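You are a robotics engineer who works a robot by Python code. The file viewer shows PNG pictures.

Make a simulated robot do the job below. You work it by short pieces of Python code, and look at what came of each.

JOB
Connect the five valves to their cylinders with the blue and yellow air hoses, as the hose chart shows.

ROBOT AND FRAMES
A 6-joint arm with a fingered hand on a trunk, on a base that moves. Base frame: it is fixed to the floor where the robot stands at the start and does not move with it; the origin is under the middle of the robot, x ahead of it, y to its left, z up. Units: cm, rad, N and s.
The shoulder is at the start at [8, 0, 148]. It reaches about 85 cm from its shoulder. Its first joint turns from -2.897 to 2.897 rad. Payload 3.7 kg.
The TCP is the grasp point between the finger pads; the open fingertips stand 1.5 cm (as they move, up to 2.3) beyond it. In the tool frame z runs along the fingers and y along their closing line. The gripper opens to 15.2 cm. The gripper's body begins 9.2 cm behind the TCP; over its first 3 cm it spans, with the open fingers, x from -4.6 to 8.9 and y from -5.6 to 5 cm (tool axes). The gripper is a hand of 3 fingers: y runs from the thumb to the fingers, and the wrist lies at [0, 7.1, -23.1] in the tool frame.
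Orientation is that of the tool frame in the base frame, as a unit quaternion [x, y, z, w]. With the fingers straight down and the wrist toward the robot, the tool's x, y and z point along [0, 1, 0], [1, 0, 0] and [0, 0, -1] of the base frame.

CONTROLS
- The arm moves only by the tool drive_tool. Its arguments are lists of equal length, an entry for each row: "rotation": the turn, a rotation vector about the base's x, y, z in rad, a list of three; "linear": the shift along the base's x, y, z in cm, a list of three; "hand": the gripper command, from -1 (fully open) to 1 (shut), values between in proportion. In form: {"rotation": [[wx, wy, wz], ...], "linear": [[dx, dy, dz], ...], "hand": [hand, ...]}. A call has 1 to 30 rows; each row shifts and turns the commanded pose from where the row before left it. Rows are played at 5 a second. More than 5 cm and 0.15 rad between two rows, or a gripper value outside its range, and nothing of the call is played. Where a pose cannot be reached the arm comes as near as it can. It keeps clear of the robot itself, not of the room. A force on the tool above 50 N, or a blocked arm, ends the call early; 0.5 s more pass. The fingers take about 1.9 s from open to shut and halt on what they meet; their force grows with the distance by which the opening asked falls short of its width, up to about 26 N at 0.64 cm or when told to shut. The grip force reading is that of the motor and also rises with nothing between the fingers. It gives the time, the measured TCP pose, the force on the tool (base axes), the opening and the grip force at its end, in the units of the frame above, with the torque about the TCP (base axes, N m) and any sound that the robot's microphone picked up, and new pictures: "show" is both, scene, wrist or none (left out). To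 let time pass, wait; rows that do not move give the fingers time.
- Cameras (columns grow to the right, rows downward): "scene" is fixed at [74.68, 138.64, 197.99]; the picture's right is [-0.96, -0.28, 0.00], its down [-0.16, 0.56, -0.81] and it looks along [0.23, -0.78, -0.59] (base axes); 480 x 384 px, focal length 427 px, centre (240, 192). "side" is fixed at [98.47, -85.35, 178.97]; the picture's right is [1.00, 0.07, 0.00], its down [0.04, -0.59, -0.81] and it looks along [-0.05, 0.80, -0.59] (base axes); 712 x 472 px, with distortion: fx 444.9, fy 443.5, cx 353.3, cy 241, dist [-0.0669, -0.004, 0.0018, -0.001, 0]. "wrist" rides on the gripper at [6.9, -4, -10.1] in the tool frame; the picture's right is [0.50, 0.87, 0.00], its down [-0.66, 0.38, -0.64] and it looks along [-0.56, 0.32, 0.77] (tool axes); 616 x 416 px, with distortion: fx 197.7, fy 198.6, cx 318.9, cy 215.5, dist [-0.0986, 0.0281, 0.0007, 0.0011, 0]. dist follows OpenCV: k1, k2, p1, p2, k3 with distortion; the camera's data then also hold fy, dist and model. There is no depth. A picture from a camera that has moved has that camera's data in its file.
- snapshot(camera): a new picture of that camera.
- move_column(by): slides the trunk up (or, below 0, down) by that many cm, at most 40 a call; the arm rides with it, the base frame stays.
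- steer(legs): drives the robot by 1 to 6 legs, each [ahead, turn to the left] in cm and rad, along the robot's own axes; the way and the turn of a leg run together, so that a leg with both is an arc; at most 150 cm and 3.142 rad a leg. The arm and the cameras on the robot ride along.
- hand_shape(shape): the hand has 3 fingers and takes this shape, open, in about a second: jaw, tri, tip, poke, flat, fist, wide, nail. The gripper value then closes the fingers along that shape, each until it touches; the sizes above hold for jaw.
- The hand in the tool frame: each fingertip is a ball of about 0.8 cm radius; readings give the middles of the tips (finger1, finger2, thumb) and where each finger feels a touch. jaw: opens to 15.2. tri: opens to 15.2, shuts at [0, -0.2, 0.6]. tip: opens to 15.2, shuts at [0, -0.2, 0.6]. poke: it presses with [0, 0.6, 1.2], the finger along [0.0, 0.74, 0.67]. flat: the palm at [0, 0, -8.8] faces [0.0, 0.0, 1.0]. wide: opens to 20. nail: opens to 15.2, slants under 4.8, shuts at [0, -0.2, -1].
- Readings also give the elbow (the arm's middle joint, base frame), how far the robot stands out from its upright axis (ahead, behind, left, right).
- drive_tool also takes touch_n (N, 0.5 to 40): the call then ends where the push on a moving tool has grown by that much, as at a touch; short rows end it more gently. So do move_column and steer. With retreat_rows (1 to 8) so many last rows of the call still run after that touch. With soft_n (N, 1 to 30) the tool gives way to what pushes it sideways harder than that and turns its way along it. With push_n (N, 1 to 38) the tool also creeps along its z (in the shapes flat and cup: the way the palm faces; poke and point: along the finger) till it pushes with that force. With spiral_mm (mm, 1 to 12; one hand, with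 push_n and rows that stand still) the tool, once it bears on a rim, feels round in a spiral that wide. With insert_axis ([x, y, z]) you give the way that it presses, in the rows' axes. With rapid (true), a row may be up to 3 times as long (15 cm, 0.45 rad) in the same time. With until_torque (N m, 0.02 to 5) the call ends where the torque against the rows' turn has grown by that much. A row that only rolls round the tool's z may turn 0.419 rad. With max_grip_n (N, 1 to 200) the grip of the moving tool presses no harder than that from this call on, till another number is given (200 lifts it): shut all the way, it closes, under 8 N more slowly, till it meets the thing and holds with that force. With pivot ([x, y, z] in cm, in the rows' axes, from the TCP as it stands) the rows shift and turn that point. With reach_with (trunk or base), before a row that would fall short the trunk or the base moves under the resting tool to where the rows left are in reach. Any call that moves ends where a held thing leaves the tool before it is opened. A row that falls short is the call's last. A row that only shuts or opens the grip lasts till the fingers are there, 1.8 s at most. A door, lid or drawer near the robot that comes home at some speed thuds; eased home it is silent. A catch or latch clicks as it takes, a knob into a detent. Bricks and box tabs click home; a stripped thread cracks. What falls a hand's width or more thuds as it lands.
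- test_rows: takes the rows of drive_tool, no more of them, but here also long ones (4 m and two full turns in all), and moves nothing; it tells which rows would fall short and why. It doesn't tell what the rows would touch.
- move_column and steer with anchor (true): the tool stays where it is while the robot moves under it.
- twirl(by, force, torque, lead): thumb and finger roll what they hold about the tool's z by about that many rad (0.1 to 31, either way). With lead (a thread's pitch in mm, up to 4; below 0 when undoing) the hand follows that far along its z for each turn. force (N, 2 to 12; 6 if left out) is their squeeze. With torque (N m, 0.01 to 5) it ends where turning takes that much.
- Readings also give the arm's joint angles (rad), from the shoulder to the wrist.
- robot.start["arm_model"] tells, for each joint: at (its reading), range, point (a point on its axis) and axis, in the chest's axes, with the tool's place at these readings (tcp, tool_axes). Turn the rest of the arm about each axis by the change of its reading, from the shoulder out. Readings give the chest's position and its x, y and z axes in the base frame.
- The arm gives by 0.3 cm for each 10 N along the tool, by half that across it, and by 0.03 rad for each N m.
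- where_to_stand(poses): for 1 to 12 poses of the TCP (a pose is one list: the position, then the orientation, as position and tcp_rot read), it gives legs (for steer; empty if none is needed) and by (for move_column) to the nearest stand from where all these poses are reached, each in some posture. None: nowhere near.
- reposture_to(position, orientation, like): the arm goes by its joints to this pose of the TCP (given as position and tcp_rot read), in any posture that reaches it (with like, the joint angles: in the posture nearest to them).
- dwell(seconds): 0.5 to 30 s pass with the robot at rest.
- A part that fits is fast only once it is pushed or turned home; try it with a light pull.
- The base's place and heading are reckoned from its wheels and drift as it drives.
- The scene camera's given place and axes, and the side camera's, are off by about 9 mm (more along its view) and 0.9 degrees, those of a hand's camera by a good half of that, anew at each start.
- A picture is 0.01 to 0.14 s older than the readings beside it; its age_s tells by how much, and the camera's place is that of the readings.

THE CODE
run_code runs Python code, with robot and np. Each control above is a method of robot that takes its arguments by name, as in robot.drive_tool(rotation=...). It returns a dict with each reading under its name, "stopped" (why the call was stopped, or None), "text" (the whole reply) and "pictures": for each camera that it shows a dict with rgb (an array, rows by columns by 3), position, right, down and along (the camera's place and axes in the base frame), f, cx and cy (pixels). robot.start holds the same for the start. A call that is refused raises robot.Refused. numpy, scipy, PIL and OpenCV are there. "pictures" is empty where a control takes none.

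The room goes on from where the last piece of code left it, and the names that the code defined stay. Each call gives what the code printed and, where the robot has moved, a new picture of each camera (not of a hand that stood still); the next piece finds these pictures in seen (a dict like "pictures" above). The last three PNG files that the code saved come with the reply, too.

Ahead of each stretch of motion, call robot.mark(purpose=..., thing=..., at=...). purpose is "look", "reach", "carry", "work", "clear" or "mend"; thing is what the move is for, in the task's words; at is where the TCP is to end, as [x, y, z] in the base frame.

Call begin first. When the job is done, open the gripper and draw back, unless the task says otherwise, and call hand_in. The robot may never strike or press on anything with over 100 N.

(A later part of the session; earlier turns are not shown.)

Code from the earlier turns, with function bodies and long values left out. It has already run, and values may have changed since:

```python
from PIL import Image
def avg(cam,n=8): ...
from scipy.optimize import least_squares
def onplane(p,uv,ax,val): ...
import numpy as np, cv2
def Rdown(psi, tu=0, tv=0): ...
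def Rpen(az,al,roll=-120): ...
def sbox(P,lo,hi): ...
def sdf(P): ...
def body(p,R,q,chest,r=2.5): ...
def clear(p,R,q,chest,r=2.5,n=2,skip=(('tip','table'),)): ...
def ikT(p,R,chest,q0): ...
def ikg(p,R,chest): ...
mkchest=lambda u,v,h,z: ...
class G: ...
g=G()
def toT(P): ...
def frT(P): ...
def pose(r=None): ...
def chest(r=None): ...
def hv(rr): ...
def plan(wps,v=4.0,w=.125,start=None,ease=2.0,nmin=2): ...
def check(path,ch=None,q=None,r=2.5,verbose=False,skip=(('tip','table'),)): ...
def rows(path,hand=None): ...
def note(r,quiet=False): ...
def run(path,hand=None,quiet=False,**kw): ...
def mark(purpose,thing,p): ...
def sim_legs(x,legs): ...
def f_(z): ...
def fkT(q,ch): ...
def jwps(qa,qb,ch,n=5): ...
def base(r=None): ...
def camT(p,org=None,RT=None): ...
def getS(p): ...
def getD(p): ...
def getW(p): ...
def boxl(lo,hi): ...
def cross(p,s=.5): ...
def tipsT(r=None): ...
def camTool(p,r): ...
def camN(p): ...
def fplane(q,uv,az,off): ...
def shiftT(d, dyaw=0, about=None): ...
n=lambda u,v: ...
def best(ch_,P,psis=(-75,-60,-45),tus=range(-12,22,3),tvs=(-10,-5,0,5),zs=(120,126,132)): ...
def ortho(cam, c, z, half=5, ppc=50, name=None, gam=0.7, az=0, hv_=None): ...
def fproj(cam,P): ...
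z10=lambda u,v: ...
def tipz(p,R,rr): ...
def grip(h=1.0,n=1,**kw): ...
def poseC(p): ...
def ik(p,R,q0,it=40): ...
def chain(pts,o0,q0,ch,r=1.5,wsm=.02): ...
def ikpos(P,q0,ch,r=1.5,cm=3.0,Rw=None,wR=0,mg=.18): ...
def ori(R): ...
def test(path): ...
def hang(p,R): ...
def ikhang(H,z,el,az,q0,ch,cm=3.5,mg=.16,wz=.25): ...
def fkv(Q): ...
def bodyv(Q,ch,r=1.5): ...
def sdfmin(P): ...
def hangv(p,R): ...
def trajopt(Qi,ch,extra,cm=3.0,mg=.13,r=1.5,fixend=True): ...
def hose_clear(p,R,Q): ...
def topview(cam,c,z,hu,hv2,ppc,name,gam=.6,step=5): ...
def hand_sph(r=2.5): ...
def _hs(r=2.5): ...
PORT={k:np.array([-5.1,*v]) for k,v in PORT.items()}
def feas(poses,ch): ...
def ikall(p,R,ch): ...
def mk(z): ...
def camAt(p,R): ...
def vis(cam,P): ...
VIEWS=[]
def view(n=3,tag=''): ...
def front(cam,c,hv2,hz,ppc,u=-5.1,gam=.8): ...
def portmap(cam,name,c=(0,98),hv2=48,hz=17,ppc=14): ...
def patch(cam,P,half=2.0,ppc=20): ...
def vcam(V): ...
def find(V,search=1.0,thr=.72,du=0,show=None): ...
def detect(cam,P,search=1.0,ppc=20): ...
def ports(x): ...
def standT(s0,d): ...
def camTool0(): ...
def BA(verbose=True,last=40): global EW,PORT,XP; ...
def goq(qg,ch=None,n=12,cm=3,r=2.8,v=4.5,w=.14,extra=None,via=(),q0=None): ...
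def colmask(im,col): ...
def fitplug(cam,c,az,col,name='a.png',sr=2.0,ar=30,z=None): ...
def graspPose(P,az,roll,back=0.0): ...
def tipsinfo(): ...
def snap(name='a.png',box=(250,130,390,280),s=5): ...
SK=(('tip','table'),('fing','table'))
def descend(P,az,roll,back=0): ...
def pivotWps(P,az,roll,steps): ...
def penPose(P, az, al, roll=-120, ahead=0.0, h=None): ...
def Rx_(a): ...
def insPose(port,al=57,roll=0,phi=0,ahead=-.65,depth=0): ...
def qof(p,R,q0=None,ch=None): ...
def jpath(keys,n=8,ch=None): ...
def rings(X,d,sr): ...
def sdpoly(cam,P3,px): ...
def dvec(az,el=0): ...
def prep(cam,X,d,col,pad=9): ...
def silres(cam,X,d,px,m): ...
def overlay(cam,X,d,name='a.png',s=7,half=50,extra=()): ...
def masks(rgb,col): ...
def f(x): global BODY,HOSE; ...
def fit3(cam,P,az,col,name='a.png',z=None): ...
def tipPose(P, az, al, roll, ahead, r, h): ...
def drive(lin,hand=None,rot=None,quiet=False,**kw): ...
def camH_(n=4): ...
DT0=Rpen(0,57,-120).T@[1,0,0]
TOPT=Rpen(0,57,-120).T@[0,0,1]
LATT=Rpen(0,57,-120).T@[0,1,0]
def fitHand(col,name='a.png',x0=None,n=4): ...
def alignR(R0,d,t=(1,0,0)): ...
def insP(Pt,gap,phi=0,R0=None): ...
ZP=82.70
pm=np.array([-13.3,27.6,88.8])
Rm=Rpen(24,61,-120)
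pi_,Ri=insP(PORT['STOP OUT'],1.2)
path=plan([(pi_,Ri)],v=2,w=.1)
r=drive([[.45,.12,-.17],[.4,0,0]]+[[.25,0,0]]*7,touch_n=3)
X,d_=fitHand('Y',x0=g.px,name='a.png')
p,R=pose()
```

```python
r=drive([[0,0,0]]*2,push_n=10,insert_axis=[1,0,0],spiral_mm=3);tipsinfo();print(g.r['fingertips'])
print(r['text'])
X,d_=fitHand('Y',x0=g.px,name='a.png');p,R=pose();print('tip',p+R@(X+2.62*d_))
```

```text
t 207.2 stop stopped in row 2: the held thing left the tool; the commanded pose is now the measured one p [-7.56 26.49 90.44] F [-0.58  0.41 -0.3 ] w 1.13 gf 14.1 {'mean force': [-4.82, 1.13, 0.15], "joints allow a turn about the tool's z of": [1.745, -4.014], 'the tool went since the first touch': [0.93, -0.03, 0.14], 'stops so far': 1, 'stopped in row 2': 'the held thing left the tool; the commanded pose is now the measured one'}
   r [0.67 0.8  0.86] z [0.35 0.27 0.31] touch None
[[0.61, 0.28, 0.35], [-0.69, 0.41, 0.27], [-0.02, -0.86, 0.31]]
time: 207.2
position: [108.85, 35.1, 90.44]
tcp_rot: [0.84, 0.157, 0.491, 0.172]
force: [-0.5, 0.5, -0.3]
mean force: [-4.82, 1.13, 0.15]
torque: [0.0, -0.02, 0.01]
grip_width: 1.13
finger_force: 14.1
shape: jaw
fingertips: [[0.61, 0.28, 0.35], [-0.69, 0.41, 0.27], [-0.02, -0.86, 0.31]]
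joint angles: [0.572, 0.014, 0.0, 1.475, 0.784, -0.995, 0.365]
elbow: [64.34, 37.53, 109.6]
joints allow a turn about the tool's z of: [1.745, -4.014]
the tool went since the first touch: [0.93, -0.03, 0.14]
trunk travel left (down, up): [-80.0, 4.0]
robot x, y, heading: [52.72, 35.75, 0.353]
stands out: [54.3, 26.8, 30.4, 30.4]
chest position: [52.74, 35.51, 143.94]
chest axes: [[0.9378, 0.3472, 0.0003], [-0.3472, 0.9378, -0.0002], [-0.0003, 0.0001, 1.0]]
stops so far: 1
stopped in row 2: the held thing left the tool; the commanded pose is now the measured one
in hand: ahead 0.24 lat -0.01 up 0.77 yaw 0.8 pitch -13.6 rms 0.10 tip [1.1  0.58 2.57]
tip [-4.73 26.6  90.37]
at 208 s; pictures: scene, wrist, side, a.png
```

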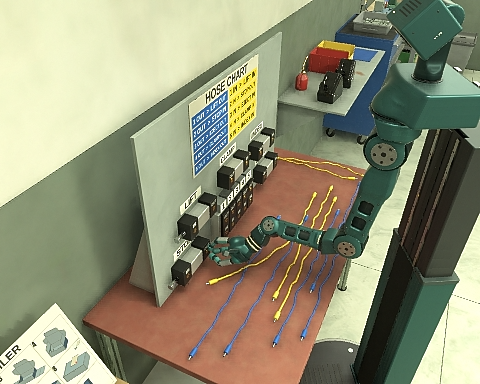

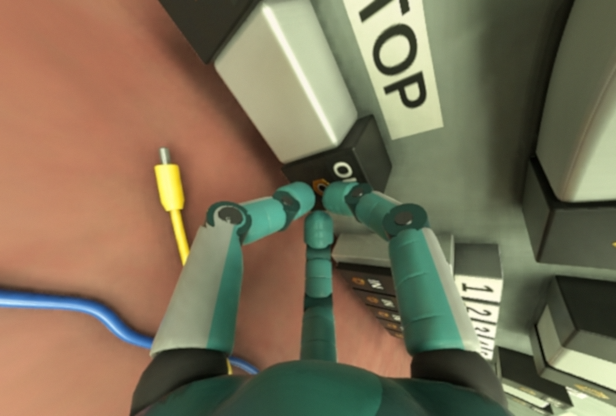

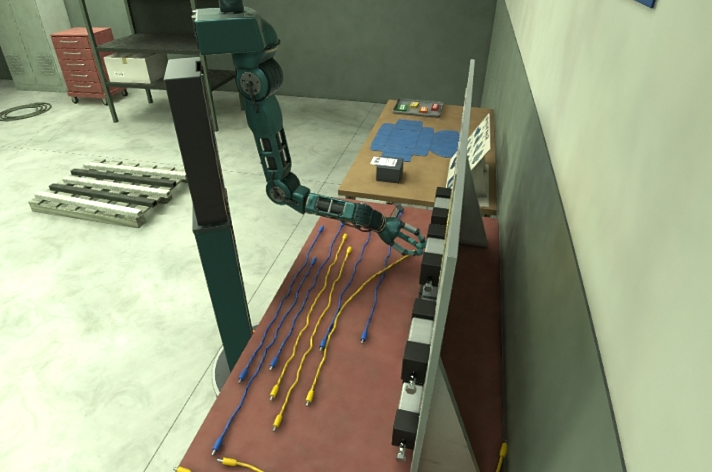

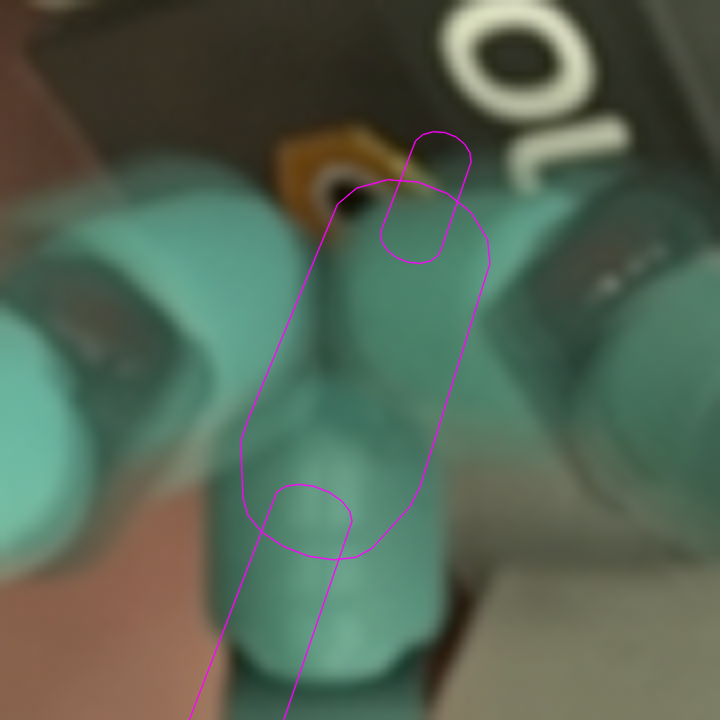

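```python
cam=getW(avg('wrist',4))
c0=onplane(cam,(170,186),2,ZP);c1=onplane(cam,(164,150),2,ZP)
a0=np.degrees(np.arctan2(*(c1-c0)[1::-1]))
P,az=fit3(cam,c0,a0,'Y')
AL=61
ph,Rh=tipPose(P,az,AL,-120,-1.2,2.0,84.6)
p0,R0=pose()
path=plan([(p0+[-3,0.5,-.5],Rpen(12,61,-120)),(ph+[-.7,-.7,2],Rpen(az-18,AL,-120)),(ph,Rh,2)]);check(path,r=2.2,skip=SK);ok=test(path)
pa,Ra=tipPose(P,az,AL,-120,-.55,1.95,82.9);print(qof(pa,Ra),clear(pa,Ra,qof(pa,Ra),chest(),r=2,skip=SK))
```

```text
fit3 [-10.52  32.41  82.7 ] az 53.0 rms 0.07
rows 10 ikerr 0.01 dq 0.18 jmargin 0.44 q_end [ 0.74  0.42  0.    0.72  0.78 -1.56 -0.6 ] [(-0.1, 'tip', 'STOP', 0), (1.1, 'fing', 'STOP', 0), (5.2, 'fing', 'LIFT', 0)]
every row is in reach
[ 0.72  0.53  0.    0.43  0.79 -1.42 -0.72] [(3.5, 'palm', 'table'), (3.9, 'tip', 'STOP')]
at 208 s; pictures: scene, wrist, side, a.png
```

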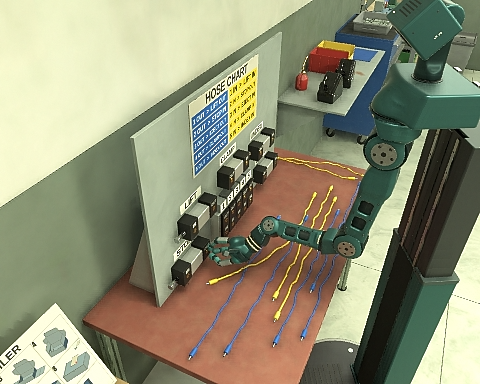

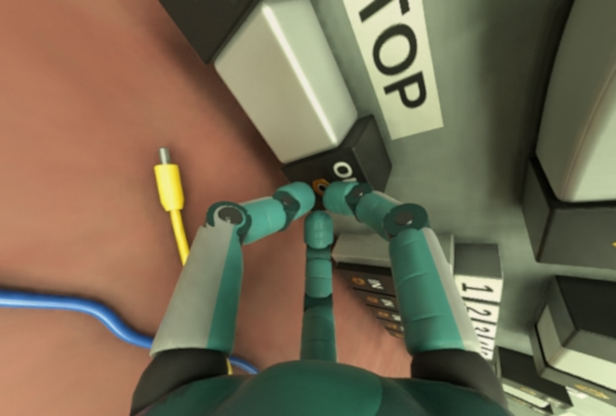

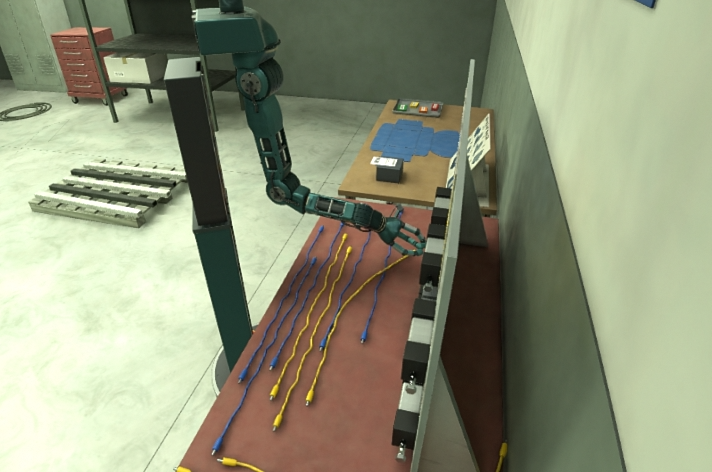

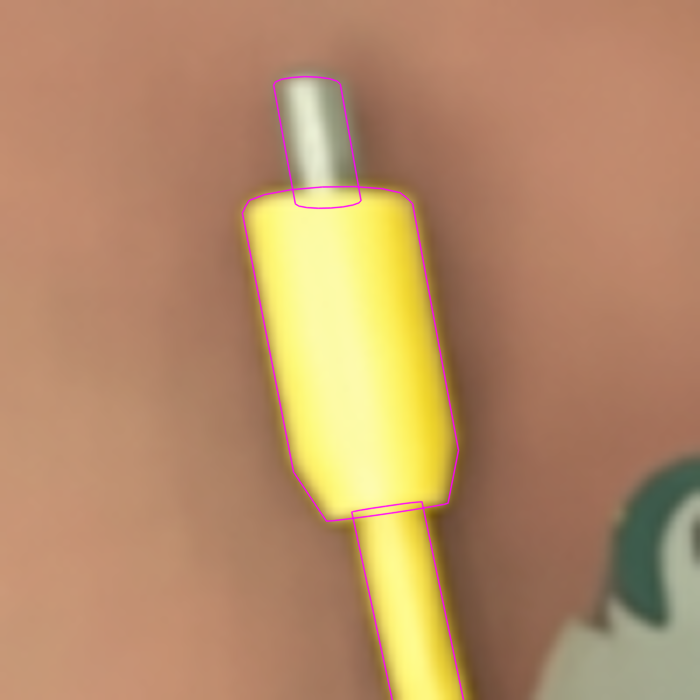

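```python
def seat(P,az,col,al=61,roll=-120,s=-.55,fit=True):
    pa,Ra=tipPose(P,az,al,roll,s,1.95,82.95)
    path=plan([(pa,Ra,1.0)]);check(path,r=1.95,skip=SK);assert g.ok
    run(path,hand=hv(1.95),quiet=True)
    drive([[0,0,0]]*2,push_n=3,insert_axis=[0,0,-1],quiet=True);tipsinfo()
    W=avg('wrist',3);cam=getW(W);P,az=fit3(cam,P,az,col,'b.png');pc,Rc=poseC(W);t=pc+np.array(g.r['fingertips'])@Rc.T;m=(t[1]+t[2])/2-P
    g.off=(m@dvec(az),m@dvec(az+90));print('pinch s %.2f lat %.2f h'%g.off,t[1:,2]);return P,az
def pinch(az,col,s=-.58,F=14):
    d=dvec(az);ds=np.clip(s-g.off[0],-.4,.4);dl=np.clip(-g.off[1],-.2,.2)
    r=drive([ds*d+dl*dvec(az+90)+[0,0,-.08],[0,0,-.07],[0,0,0],[0,0,0]],hand=[hv(1.6),hv(1.25),hv(1.25),hv(1.25)],max_grip_n=F);tipsinfo()
    r=drive([[0,0,.4],[0,0,.6]]);tipsinfo()
    if g.r.get('touch'): fitHand(col)
mark('mend','yellow hose plug (dropped)',pa)
run(path,hand=[1,hv(1.4)]+[hv(2.0)]*8 if False else hv(2.0))
P,az=seat(P,az,'Y')
```

```text
t 210.7 stop None p [-11.32  31.4   85.87] F [-0.07  0.39  0.  ] w 2.39 gf 0.0 {"joints allow a turn about the tool's z of": [0.349, -2.269], 'stops so far': 1}
   off target [-0.04 -0.01  0.09] ang 0.004
rows 4 ikerr 0.01 dq 0.12 jmargin 0.42 q_end [ 0.72  0.52  0.    0.45  0.79 -1.43 -0.71] [(3.5, 'palm', 'table', 4), (3.9, 'tip', 'STOP', 4), (4.2, 'fing', 'STOP', 0)]
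   r [2.07 1.8  1.93] z [0.62 0.64 0.6 ] touch [None, [-3.79, 1.36, -0.46], [-0.51, -2.04, 1.5]]
fit3 [-10.63  32.51  82.7 ] az 53.8 rms 0.05
pinch s -0.67 lat 0.01 h [82.82 82.85]
at 213 s; pictures: scene, wrist, side, b.png
```

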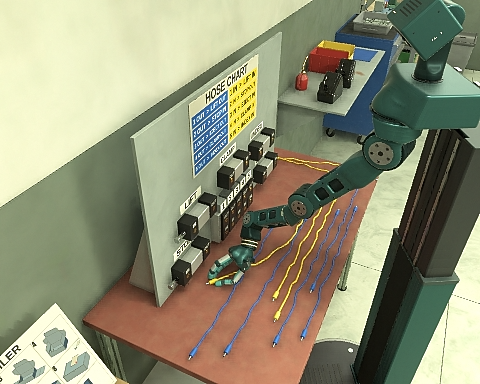

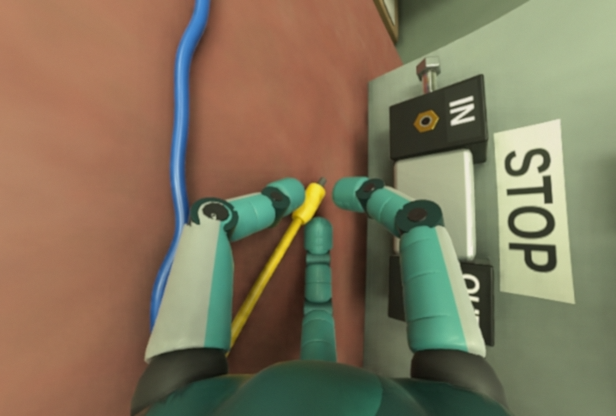

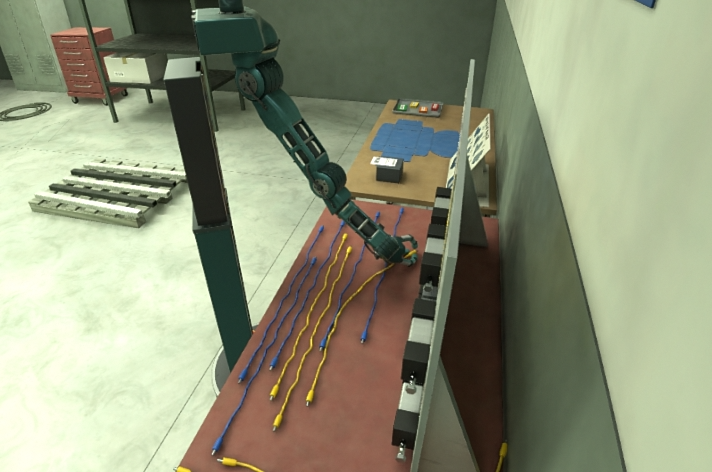

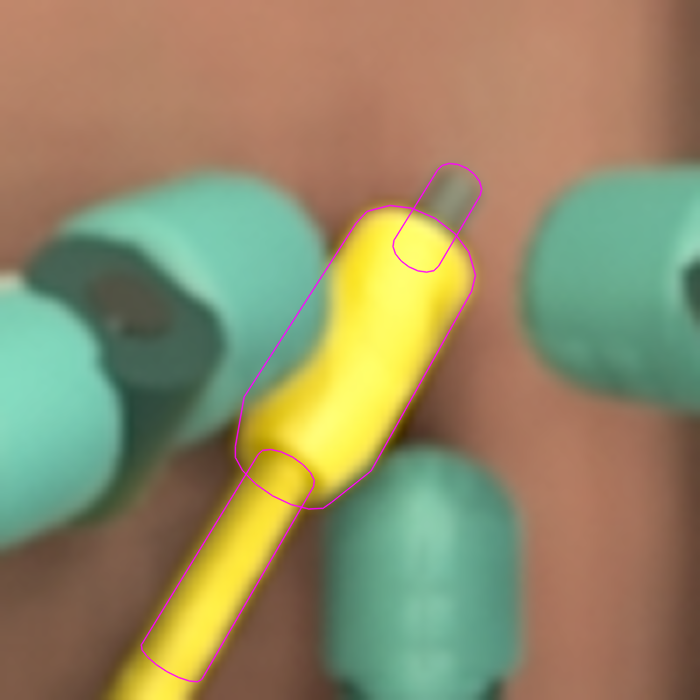

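```python
pinch(az,'Y',F=20);print(g.r['fingertips'])
```

```text
t 213.7 stop None p [-10.73  31.89  83.91] F [-0.7  -0.63  2.7 ] w 2.02 gf 20.3 {'mean force': [-0.3, 0.22, 3.5], 'touch': [[-0.18, -0.09, 0.53], [-0.91, 0.03, 0.5], [-0.41, -1.12, 0.43]], "joints allow a turn about the tool's z of": [0.0, -2.269], 'stops so far': 1}
   r [0.21 1.22 1.36] z [-0.19  0.32  0.37] touch [[-0.18, -0.09, 0.53], [-0.91, 0.03, 0.5], [-0.41, -1.12, 0.43]]
t 214.5 stop None p [-10.84  31.9   84.8 ] F [-0.35  0.24  0.5 ] w 1.84 gf 9.1 {"joints allow a turn about the tool's z of": [0.175, -2.269], 'stops so far': 1}
   r [0.16 1.13 1.18] z [-0.2   0.26  0.34] touch None
[[0.08, 0.14, -0.2], [-0.99, 0.55, 0.26], [-0.03, -1.18, 0.34]]
at 215 s; pictures: scene, wrist, side
```

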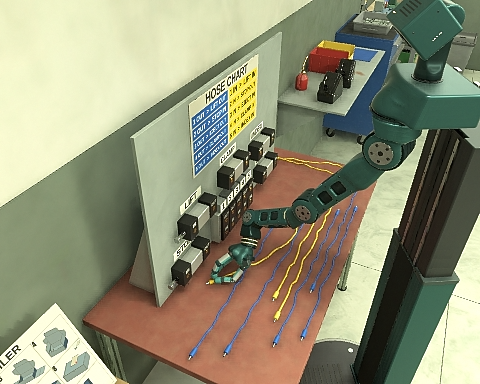

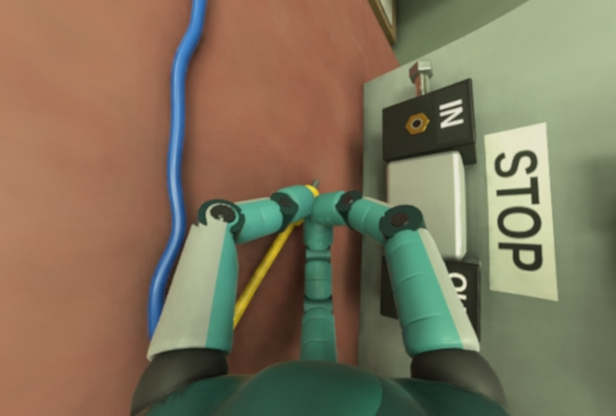

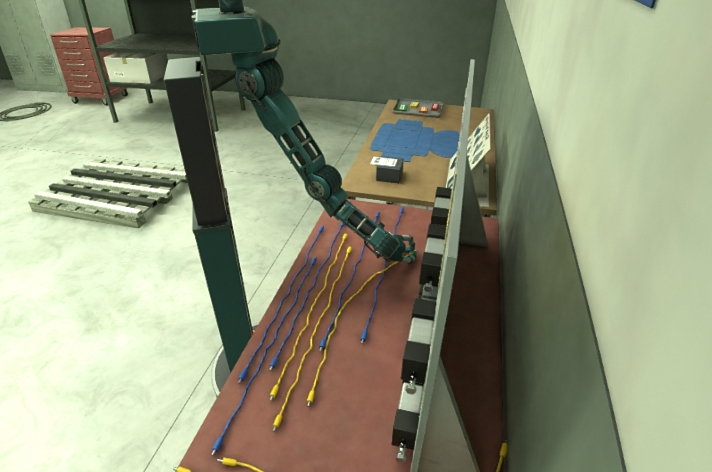

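```python
mark('mend','yellow hose, just behind its plug',pose()[0]-1.5*dvec(az)-[0,0,.9])
r=drive([-.75*dvec(az)+[0,0,.1],-.75*dvec(az)],hand=hv(1.9),max_grip_n=12);tipsinfo()
W=avg('wrist',3);cam=getW(W);P,az=fit3(cam,P,az,'Y','b.png');print(tipsT())
```

```text
t 215.6 stop None p [-11.7   30.8   84.91] F [ 0.31 -0.05  0.  ] w 2.09 gf 0.0 {"joints allow a turn about the tool's z of": [0.175, -2.269], 'stops so far': 1}
   r [1.96 2.02 1.89] z [0.58 0.54 0.55] touch None
fit3 [-10.9   32.44  82.7 ] az 54.3 rms 0.06
[[-10.81  31.96  86.34]
 [-10.34  29.73  83.73]
 [-12.99  31.8   83.8 ]]
at 216 s; pictures: scene, wrist, side, b.png
```

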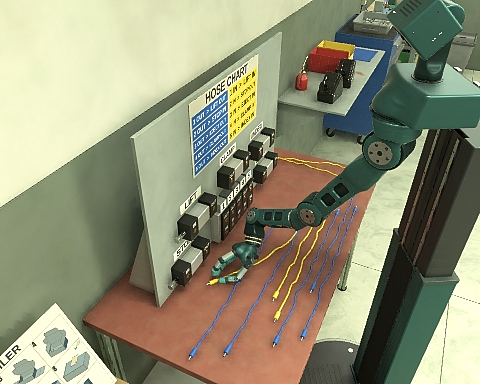

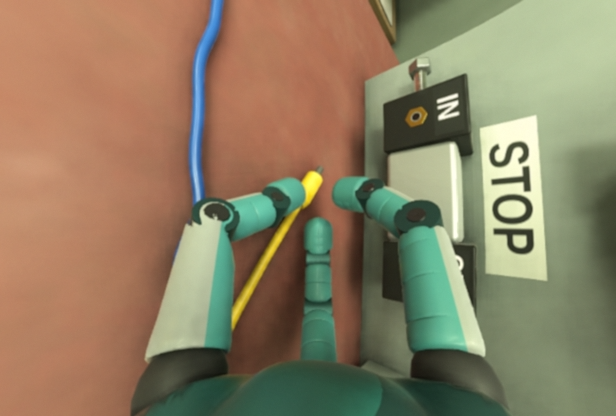

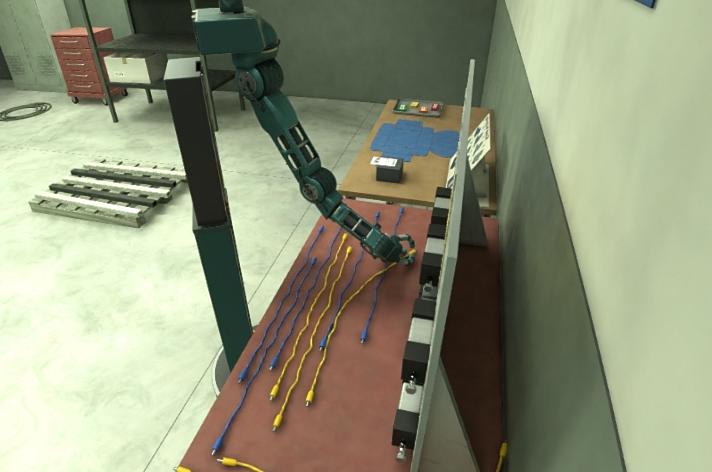

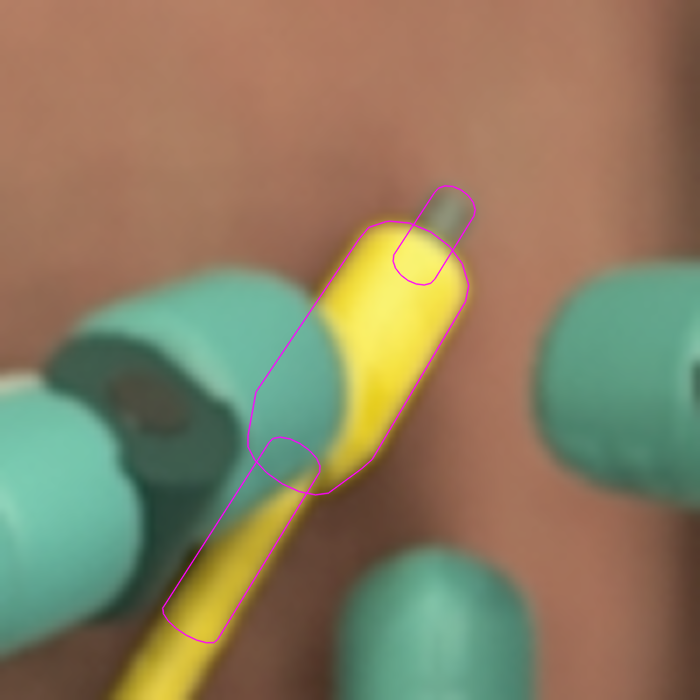

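```python
pa,Ra=tipPose(P,az,57,-120,-2.3,1.4,82.95)
path=plan([(pa,Ra,1.0)]);check(path,r=1.4,skip=SK);assert g.ok
run(path,hand=hv(1.4),quiet=True)
drive([[0,0,0]]*2,push_n=3,insert_axis=[0,0,-1],quiet=True);tipsinfo()
W=avg('wrist',3);cam=getW(W);P,az=fit3(cam,P,az,'Y','b.png');pc,Rc=poseC(W);t=pc+np.array(g.r['fingertips'])@Rc.T;m=(t[1]+t[2])/2-P
g.off=(m@dvec(az),m@dvec(az+90));print('pinch s %.2f lat %.2f h'%g.off,t[1:,2])
```

```text
rows 4 ikerr 0.00 dq 0.02 jmargin 0.47 q_end [ 0.74  0.44  0.    0.64  0.71 -1.54 -0.62] [(4.0, 'palm', 'table', 4), (4.9, 'tip', 'STOP', 0), (5.0, 'fing', 'STOP', 0)]
   r [1.39 1.36 1.35] z [0.59 0.68 0.58] touch [None, [-1.93, 0.67, 1.09], [-0.46, -1.48, 1.58]]
fit3 [-10.76  32.51  82.7 ] az 53.9 rms 0.05
pinch s -2.64 lat 0.09 h [82.9  82.96]
at 218 s; pictures: scene, wrist, side, b.png
```

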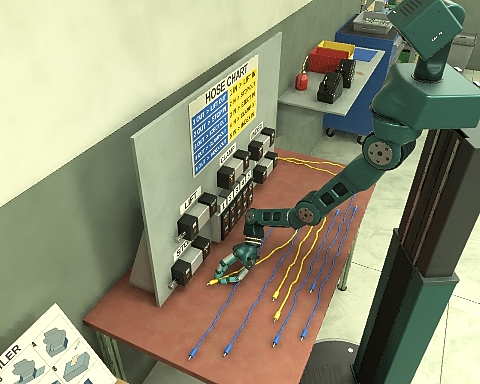

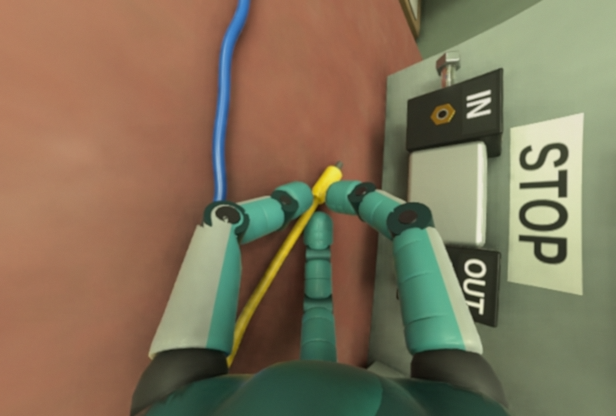

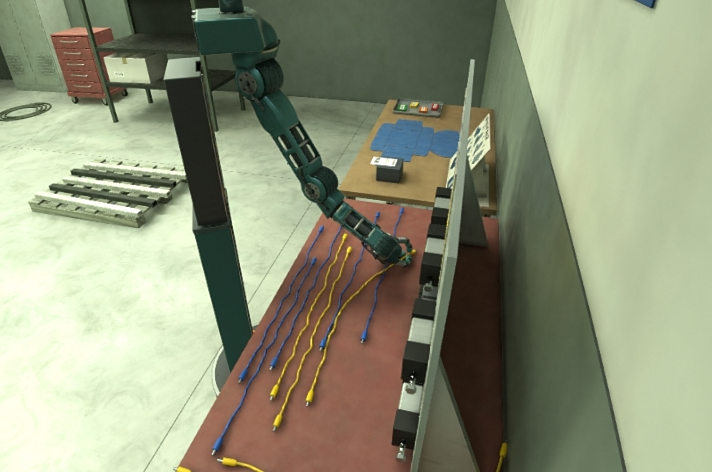

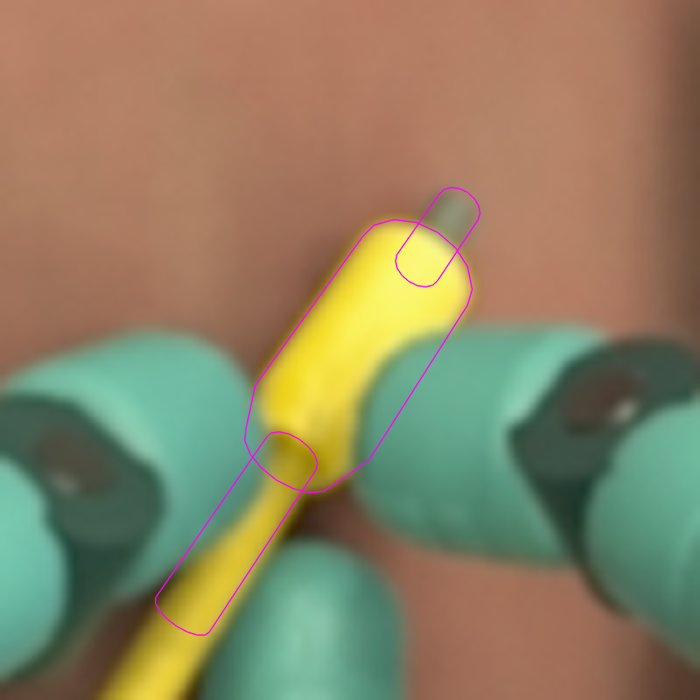

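```python
d=dvec(az)
r=drive([.4*d-.08*dvec(az+90)],push_n=3,insert_axis=[0,0,-1],quiet=True)
r=drive([[0,0,-.1],[0,0,-.1],[0,0,0],[0,0,0]],hand=1,max_grip_n=10);tipsinfo();print(g.r['fingertips'],tipsT())
snap('b.png',(265,140,385,260),7)
r=drive([[0,0,.4],[0,0,.6]]);tipsinfo();print(g.r['fingertips'])
snap('a.png',(265,140,385,260),7);
```

```text
t 219.6 stop None p [-12.03  30.7   83.74] F [-0.89 -0.16  6.4 ] w 0.01 gf 5.7 {'mean force': [-0.74, -0.74, 7.58], 'touch': [[0.39, 0.21, 1.56], None, None], "joints allow a turn about the tool's z of": [0.175, -2.269], 'stops so far': 1}
   r [0.71 1.05 1.16] z [0.66 0.7  0.72] touch [[0.39, 0.21, 1.56], None, None]
[[0.68, 0.22, 0.66], [-0.95, 0.44, 0.7], [0.03, -1.16, 0.72]] [[-11.6   31.54  83.97]
 [-11.18  30.41  82.85]
 [-12.67  31.54  82.89]]
t 220.5 stop None p [-12.03  30.75  84.65] F [-0.81 -0.04  0.4 ] w 0.01 gf 4.7 {'touch': [[0.08, -0.02, 1.18], None, None], "joints allow a turn about the tool's z of": [0.349, -2.269], 'stops so far': 1}
   r [0.4  1.05 1.16] z [0.65 0.7  0.72] touch [[0.08, -0.02, 1.18], None, None]
[[0.34, 0.22, 0.65], [-0.95, 0.44, 0.7], [0.03, -1.16, 0.72]]
at 221 s; pictures: scene, wrist, side, b.png, a.png
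```

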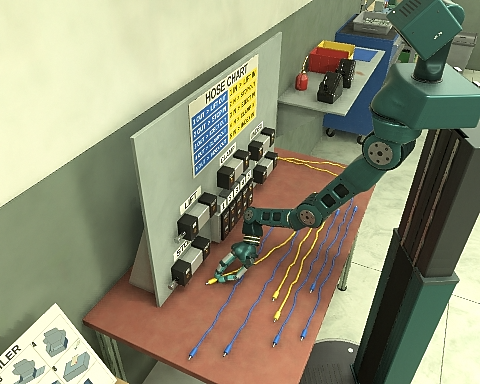

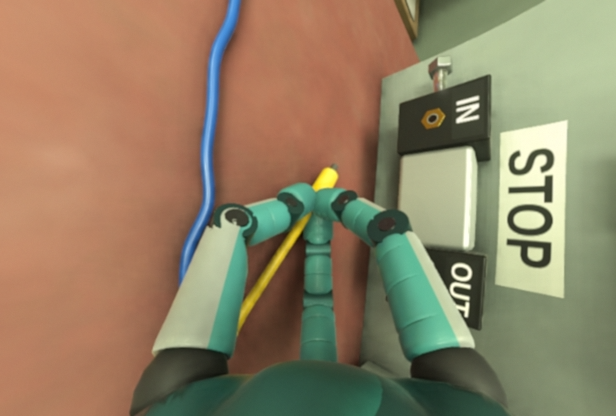

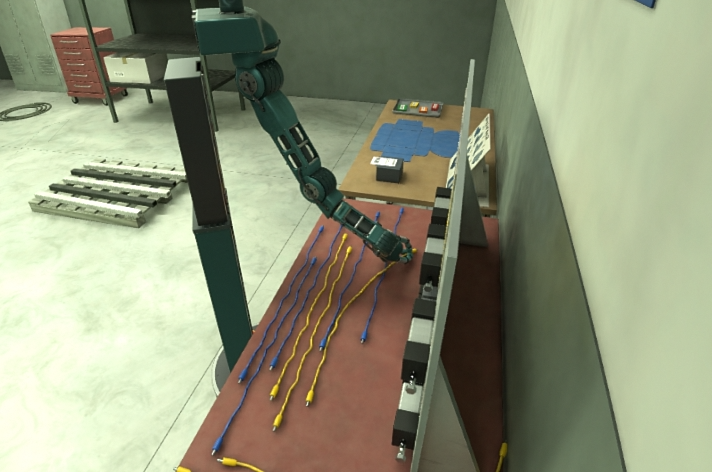

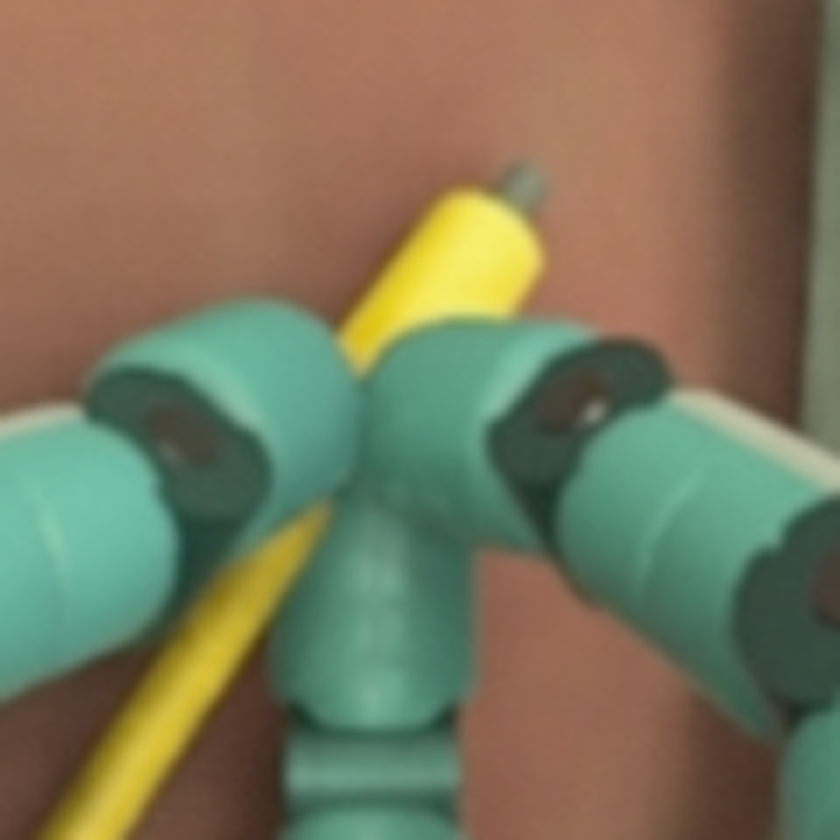

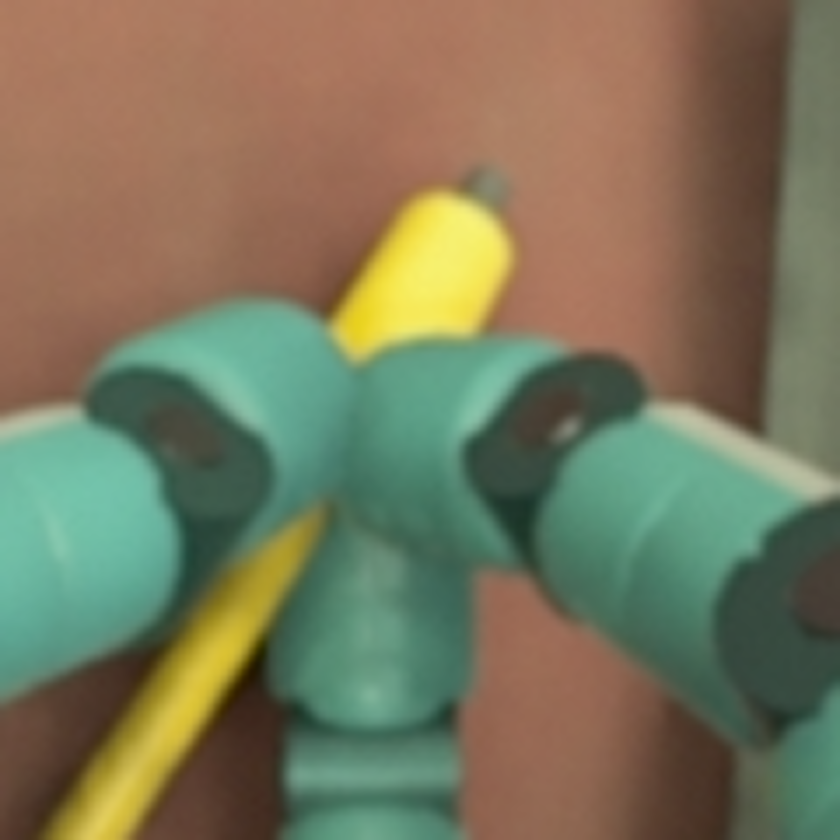

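```python
def fitRoot(col,name='a.png',x0=None,n=4):
    c,W=camH_(n);B=np.array([DT0,LATT,TOPT]);t=np.array(g.r['fingertips']);mid=(t[1]+t[2])/2
    def Xd(x):
        d=dvec(x[3]*30,x[4]*30)@B;return mid+x[:3]@B+1.5*d,d
    x=np.array([.7,0,-.3,0,-.3]) if x0 is None else np.array(x0)
    for it in range(2):
        px,m=prep(c,*Xd(x),col,9-3*it)
        def f(x):
            X,d=Xd(x);return np.r_[silres(c,X,d,px,m)*.8,x[1]/.06,(x[2]+.3)/.15,(x[0]-.7)/.4,x[3]*30/5]
        s=least_squares(f,x,loss='soft_l1',f_scale=.5);x=s.x
    X,d=Xd(x);overlay(c,X,d,name,s=8,half=45);g.plug=(X,d);g.px=x
    print('root: ahead %.2f lat %.2f up %.2f yaw %.1f pitch %.1f rms %.2f'%(*x[:3],x[3]*30,x[4]*30,np.sqrt((s.fun[:-4]**2).mean())),'tip',X+2.62*d);return X,d
X,d_=fitRoot('Y','b.png')
pi_,Ri=insP(PORT['STOP OUT'],2.0);print(pi_)
mark('carry','yellow hose plug to STOP OUT',pi_)
path=plan([(np.array([-13.5,29.2,87.6]),Rpen(35,59,-120)),(pi_,Ri)],v=2,w=.1);check(path,r=1.2,skip=SK);assert g.ok
run(path);tipsinfo();print(g.r['fingertips'])
X,d_=fitRoot('Y','a.png',g.px)
```

```text
root: ahead 0.68 lat -0.02 up -0.23 yaw -1.6 pitch -3.9 rms 0.03 tip [1.36 0.84 5.  ]
[-12.31  26.28  90.48]
rows 12 ikerr 0.00 dq 0.16 jmargin 0.40 q_end [ 0.58 -0.12  0.    1.64  0.76 -1.05  0.4 ] [(4.8, 'palm', 'table', 0), (5.1, 'tip', 'STOP', 12), (5.3, 'fing', 'STOP', 0)]
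t 223.3 stop None p [-12.46  26.21  90.32] F [0.71 0.02 0.3 ] w 0.01 gf 4.5 {'touch': [[0.07, -0.03, 1.16], None, None], "joints allow a turn about the tool's z of": [1.745, -4.189], 'stops so far': 1}
   off target [-0.15 -0.06 -0.16] ang 0.009
   r [0.4  1.05 1.03] z [0.65 0.7  0.66] touch [[0.07, -0.03, 1.16], None, None]
[[0.34, 0.22, 0.65], [-0.95, 0.44, 0.7], [0.02, -1.03, 0.66]]
root: ahead 0.82 lat -0.01 up -0.25 yaw -0.2 pitch -6.2 rms 0.04 tip [1.34 0.77 5.18]
at 223 s; pictures: scene, wrist, side, b.png, a.png
```

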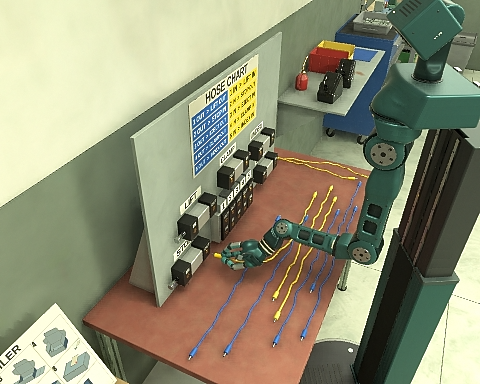

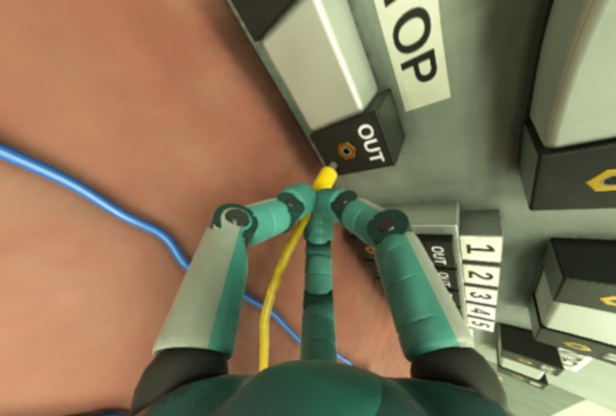

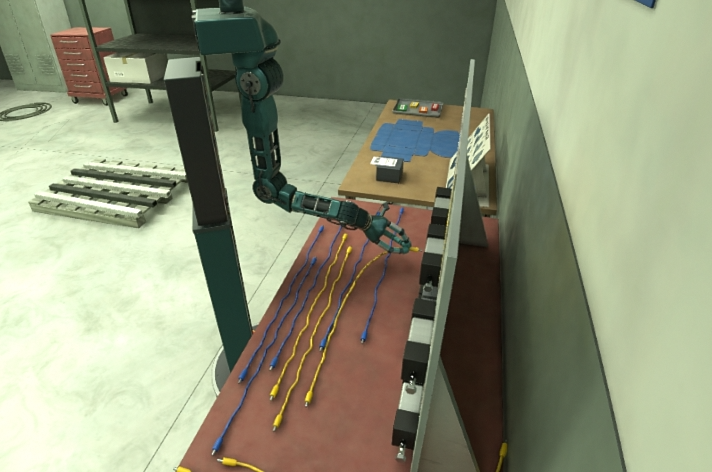

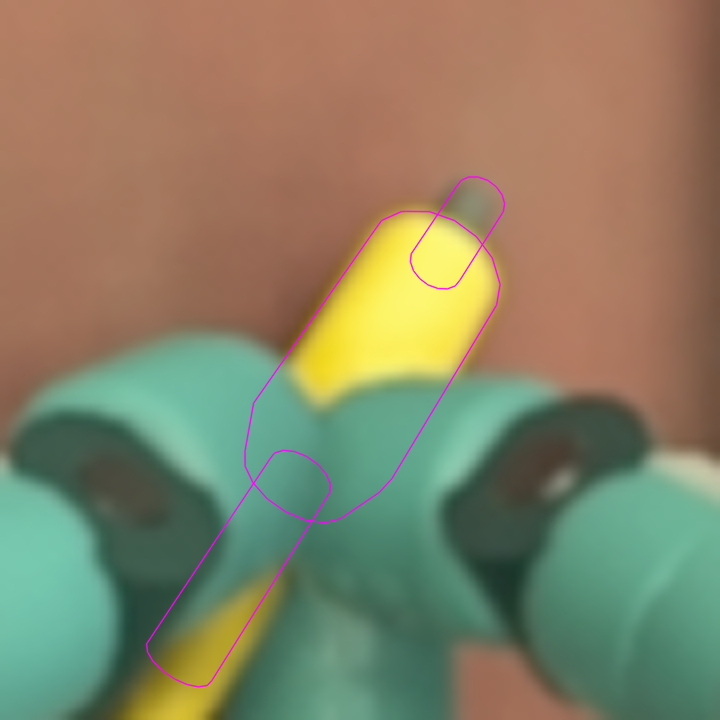

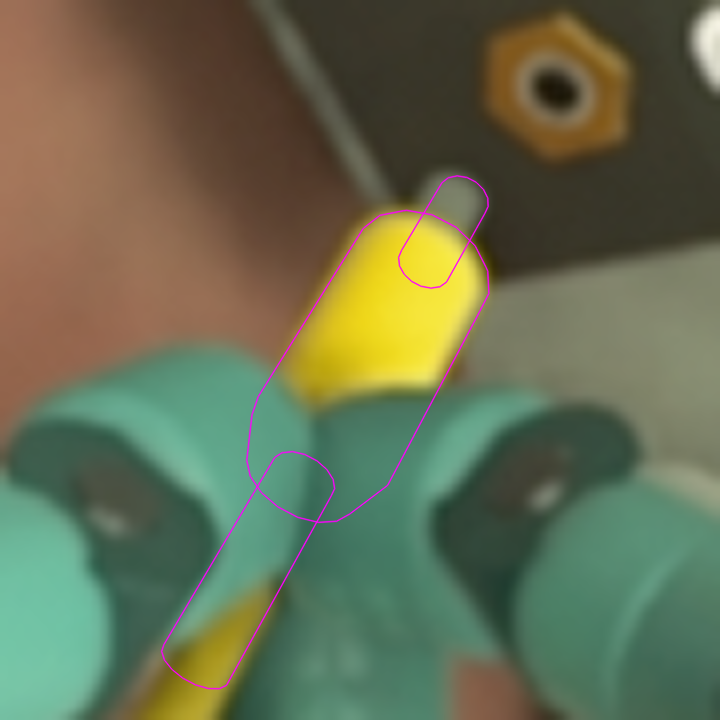

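```python
def holeAt(cam,P,search=.7):
    X,s,im=detect(cam,P,search)
    if X is None: return None,0
    ppc=60;f=front(cam,X[1:],.5,.5,ppc,u=P[0],gam=1).astype(float).sum(2);a=np.linspace(.5,-.5,len(f));A,B=np.meshgrid(a,a,indexing='ij')
    w=np.clip(np.percentile(f,25)-f,0,None)*(np.hypot(A,B)<.45)
    return X+[0,(w*B).sum()/w.sum(),(w*A).sum()/w.sum()],s
def aim(port,col,fit=None,name='a.png',hole=True):
    X,d=(fit or fitRoot)(col,name,g.px);W=avg('wrist',4);cam=getW(W);pc,Rc=poseC(W);tip=pc+Rc@(X+2.62*d)
    if hole:
        H,s=holeAt(cam,PORT[port]);g.H=H if s>.75 else None
        print('hole',H,'%.2f'%s,'model',PORT[port])
    H=g.H if hole and g.H is not None else PORT[port]
    print('tip',tip,'dir',Rc@d,'to hole',H-tip);return H-tip,Rc@d
e,dd=aim('STOP OUT','Y')
mark('work','yellow hose plug into STOP OUT',pose()[0]+e+[1.1,0,0])
e2=e-[.5,0,0]+[0,.03,.03]
r=drive([e2*.5,e2*.5]);e,dd=aim('STOP OUT','Y')
```

```text
root: ahead 0.83 lat -0.01 up -0.25 yaw -0.5 pitch -6.6 rms 0.04 tip [1.31 0.78 5.21]
hole [-5.13 26.41 89.35] 0.86 model [-5.13 26.37 89.45]
tip [-7.15 26.47 89.08] dir [ 1.    0.02 -0.04] to hole [ 2.01 -0.05  0.27]
t 224.0 stop None p [-10.69  26.1   90.43] F [ 1.04 -0.73 -0.4 ] w 0.01 gf 4.5 {'touch': [[0.12, -0.12, 1.16], None, None], "joints allow a turn about the tool's z of": [1.745, -4.189], 'stops so far': 1}
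root: ahead 0.85 lat -0.00 up -0.27 yaw -0.5 pitch -6.6 rms 0.03 tip [1.31 0.77 5.23]
hole [-5.13 26.38 89.29] 0.46 model [-5.13 26.37 89.45]
tip [-5.66 26.39 89.25] dir [ 1.    0.02 -0.04] to hole [ 0.53 -0.03  0.19]
at 224 s; pictures: scene, wrist, side, a.png
```

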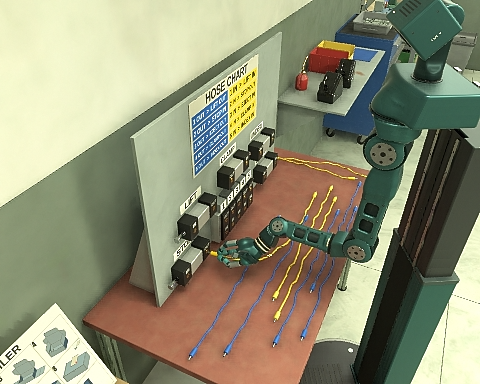

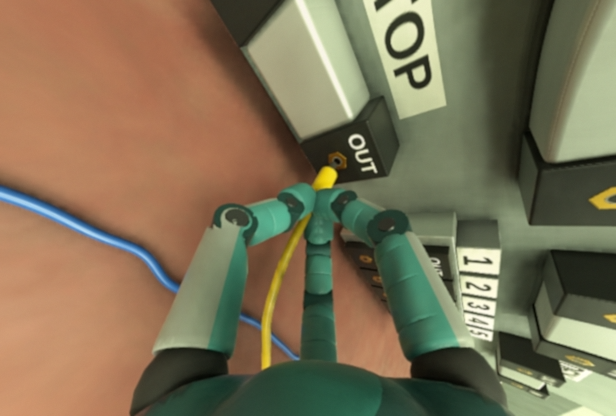

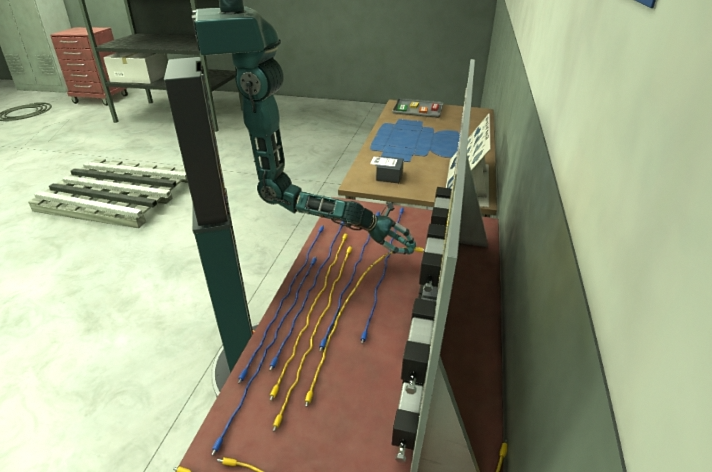

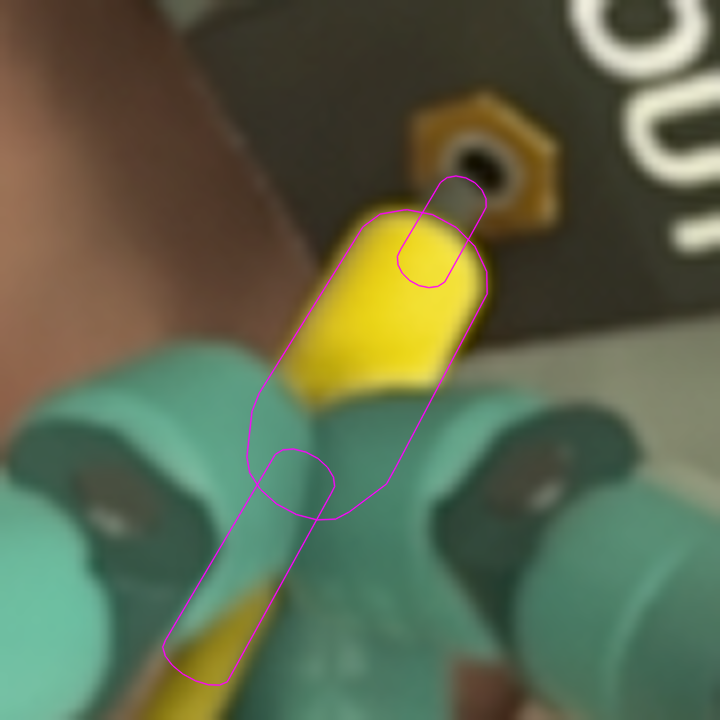

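```python
def Fm(r=None):
    r=r or g.r;return np.array(r.get('mean force',r['force']))@g.RT
def crop(s=5,box=(295,130,375,210)):
    W=avg('wrist',2);x0,y0,x1,y1=box;return cv2.resize((255*(W['rgb'][y0:y1,x0:x1]/255.)**.7).astype(np.uint8),None,fx=s,fy=s,interpolation=cv2.INTER_CUBIC)
def steps(ds,Fmax=6,name='a.png',**kw):
    ims=[]
    for dlt in ds:
        r=drive([dlt,[0,0,0],[0,0,0]],quiet=True,**kw);F=Fm();print('p',pose()[0].round(2),'F',F.round(1),'gf',r['finger_force'],r.get('heard'),r['stopped'],r['fingertips'],[t is not None for t in (r.get('touch') or [])]);ims.append(crop())
        if -F[0]>Fmax or r['stopped'] or r.get('heard'): break
    while len(ims)%4: ims.append(ims[0]*0)
    Image.fromarray(np.vstack([np.hstack(ims[i:i+4]) for i in range(0,len(ims),4)])).save(name)
steps([[.4,-.03,.07]]+[[.25,0,0]]*5,Fmax=3.5)
```

```text
p [-10.21  26.08  90.66] F [-0.4  0.  -0.5] gf 4.2 None None [[0.34, 0.22, 0.65], [-0.95, 0.44, 0.7], [0.02, -1.03, 0.66]] [True, False, False]
p [-10.19  26.13  90.53] F [-1.1 -0.1 -0.1] gf 4.6 None None [[0.34, 0.22, 0.65], [-0.95, 0.44, 0.7], [0.03, -1.12, 0.64]] [True, False, False]
p [-10.13  26.14  90.75] F [-2.1 -0.1  0.1] gf 5.1 None None [[0.25, 0.26, 0.53], [-0.95, 0.44, 0.7], [-0.02, -1.0, 0.7]] [True, False, False]
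p [-9.98 26.22 90.64] F [-4.3 -0.3  0. ] gf 5.6 None None [[0.3, 0.13, 0.5], [-0.95, 0.44, 0.7], [-0.02, -1.0, 0.7]] [True, False, False]
at 227 s; pictures: scene, wrist, side, a.png
```

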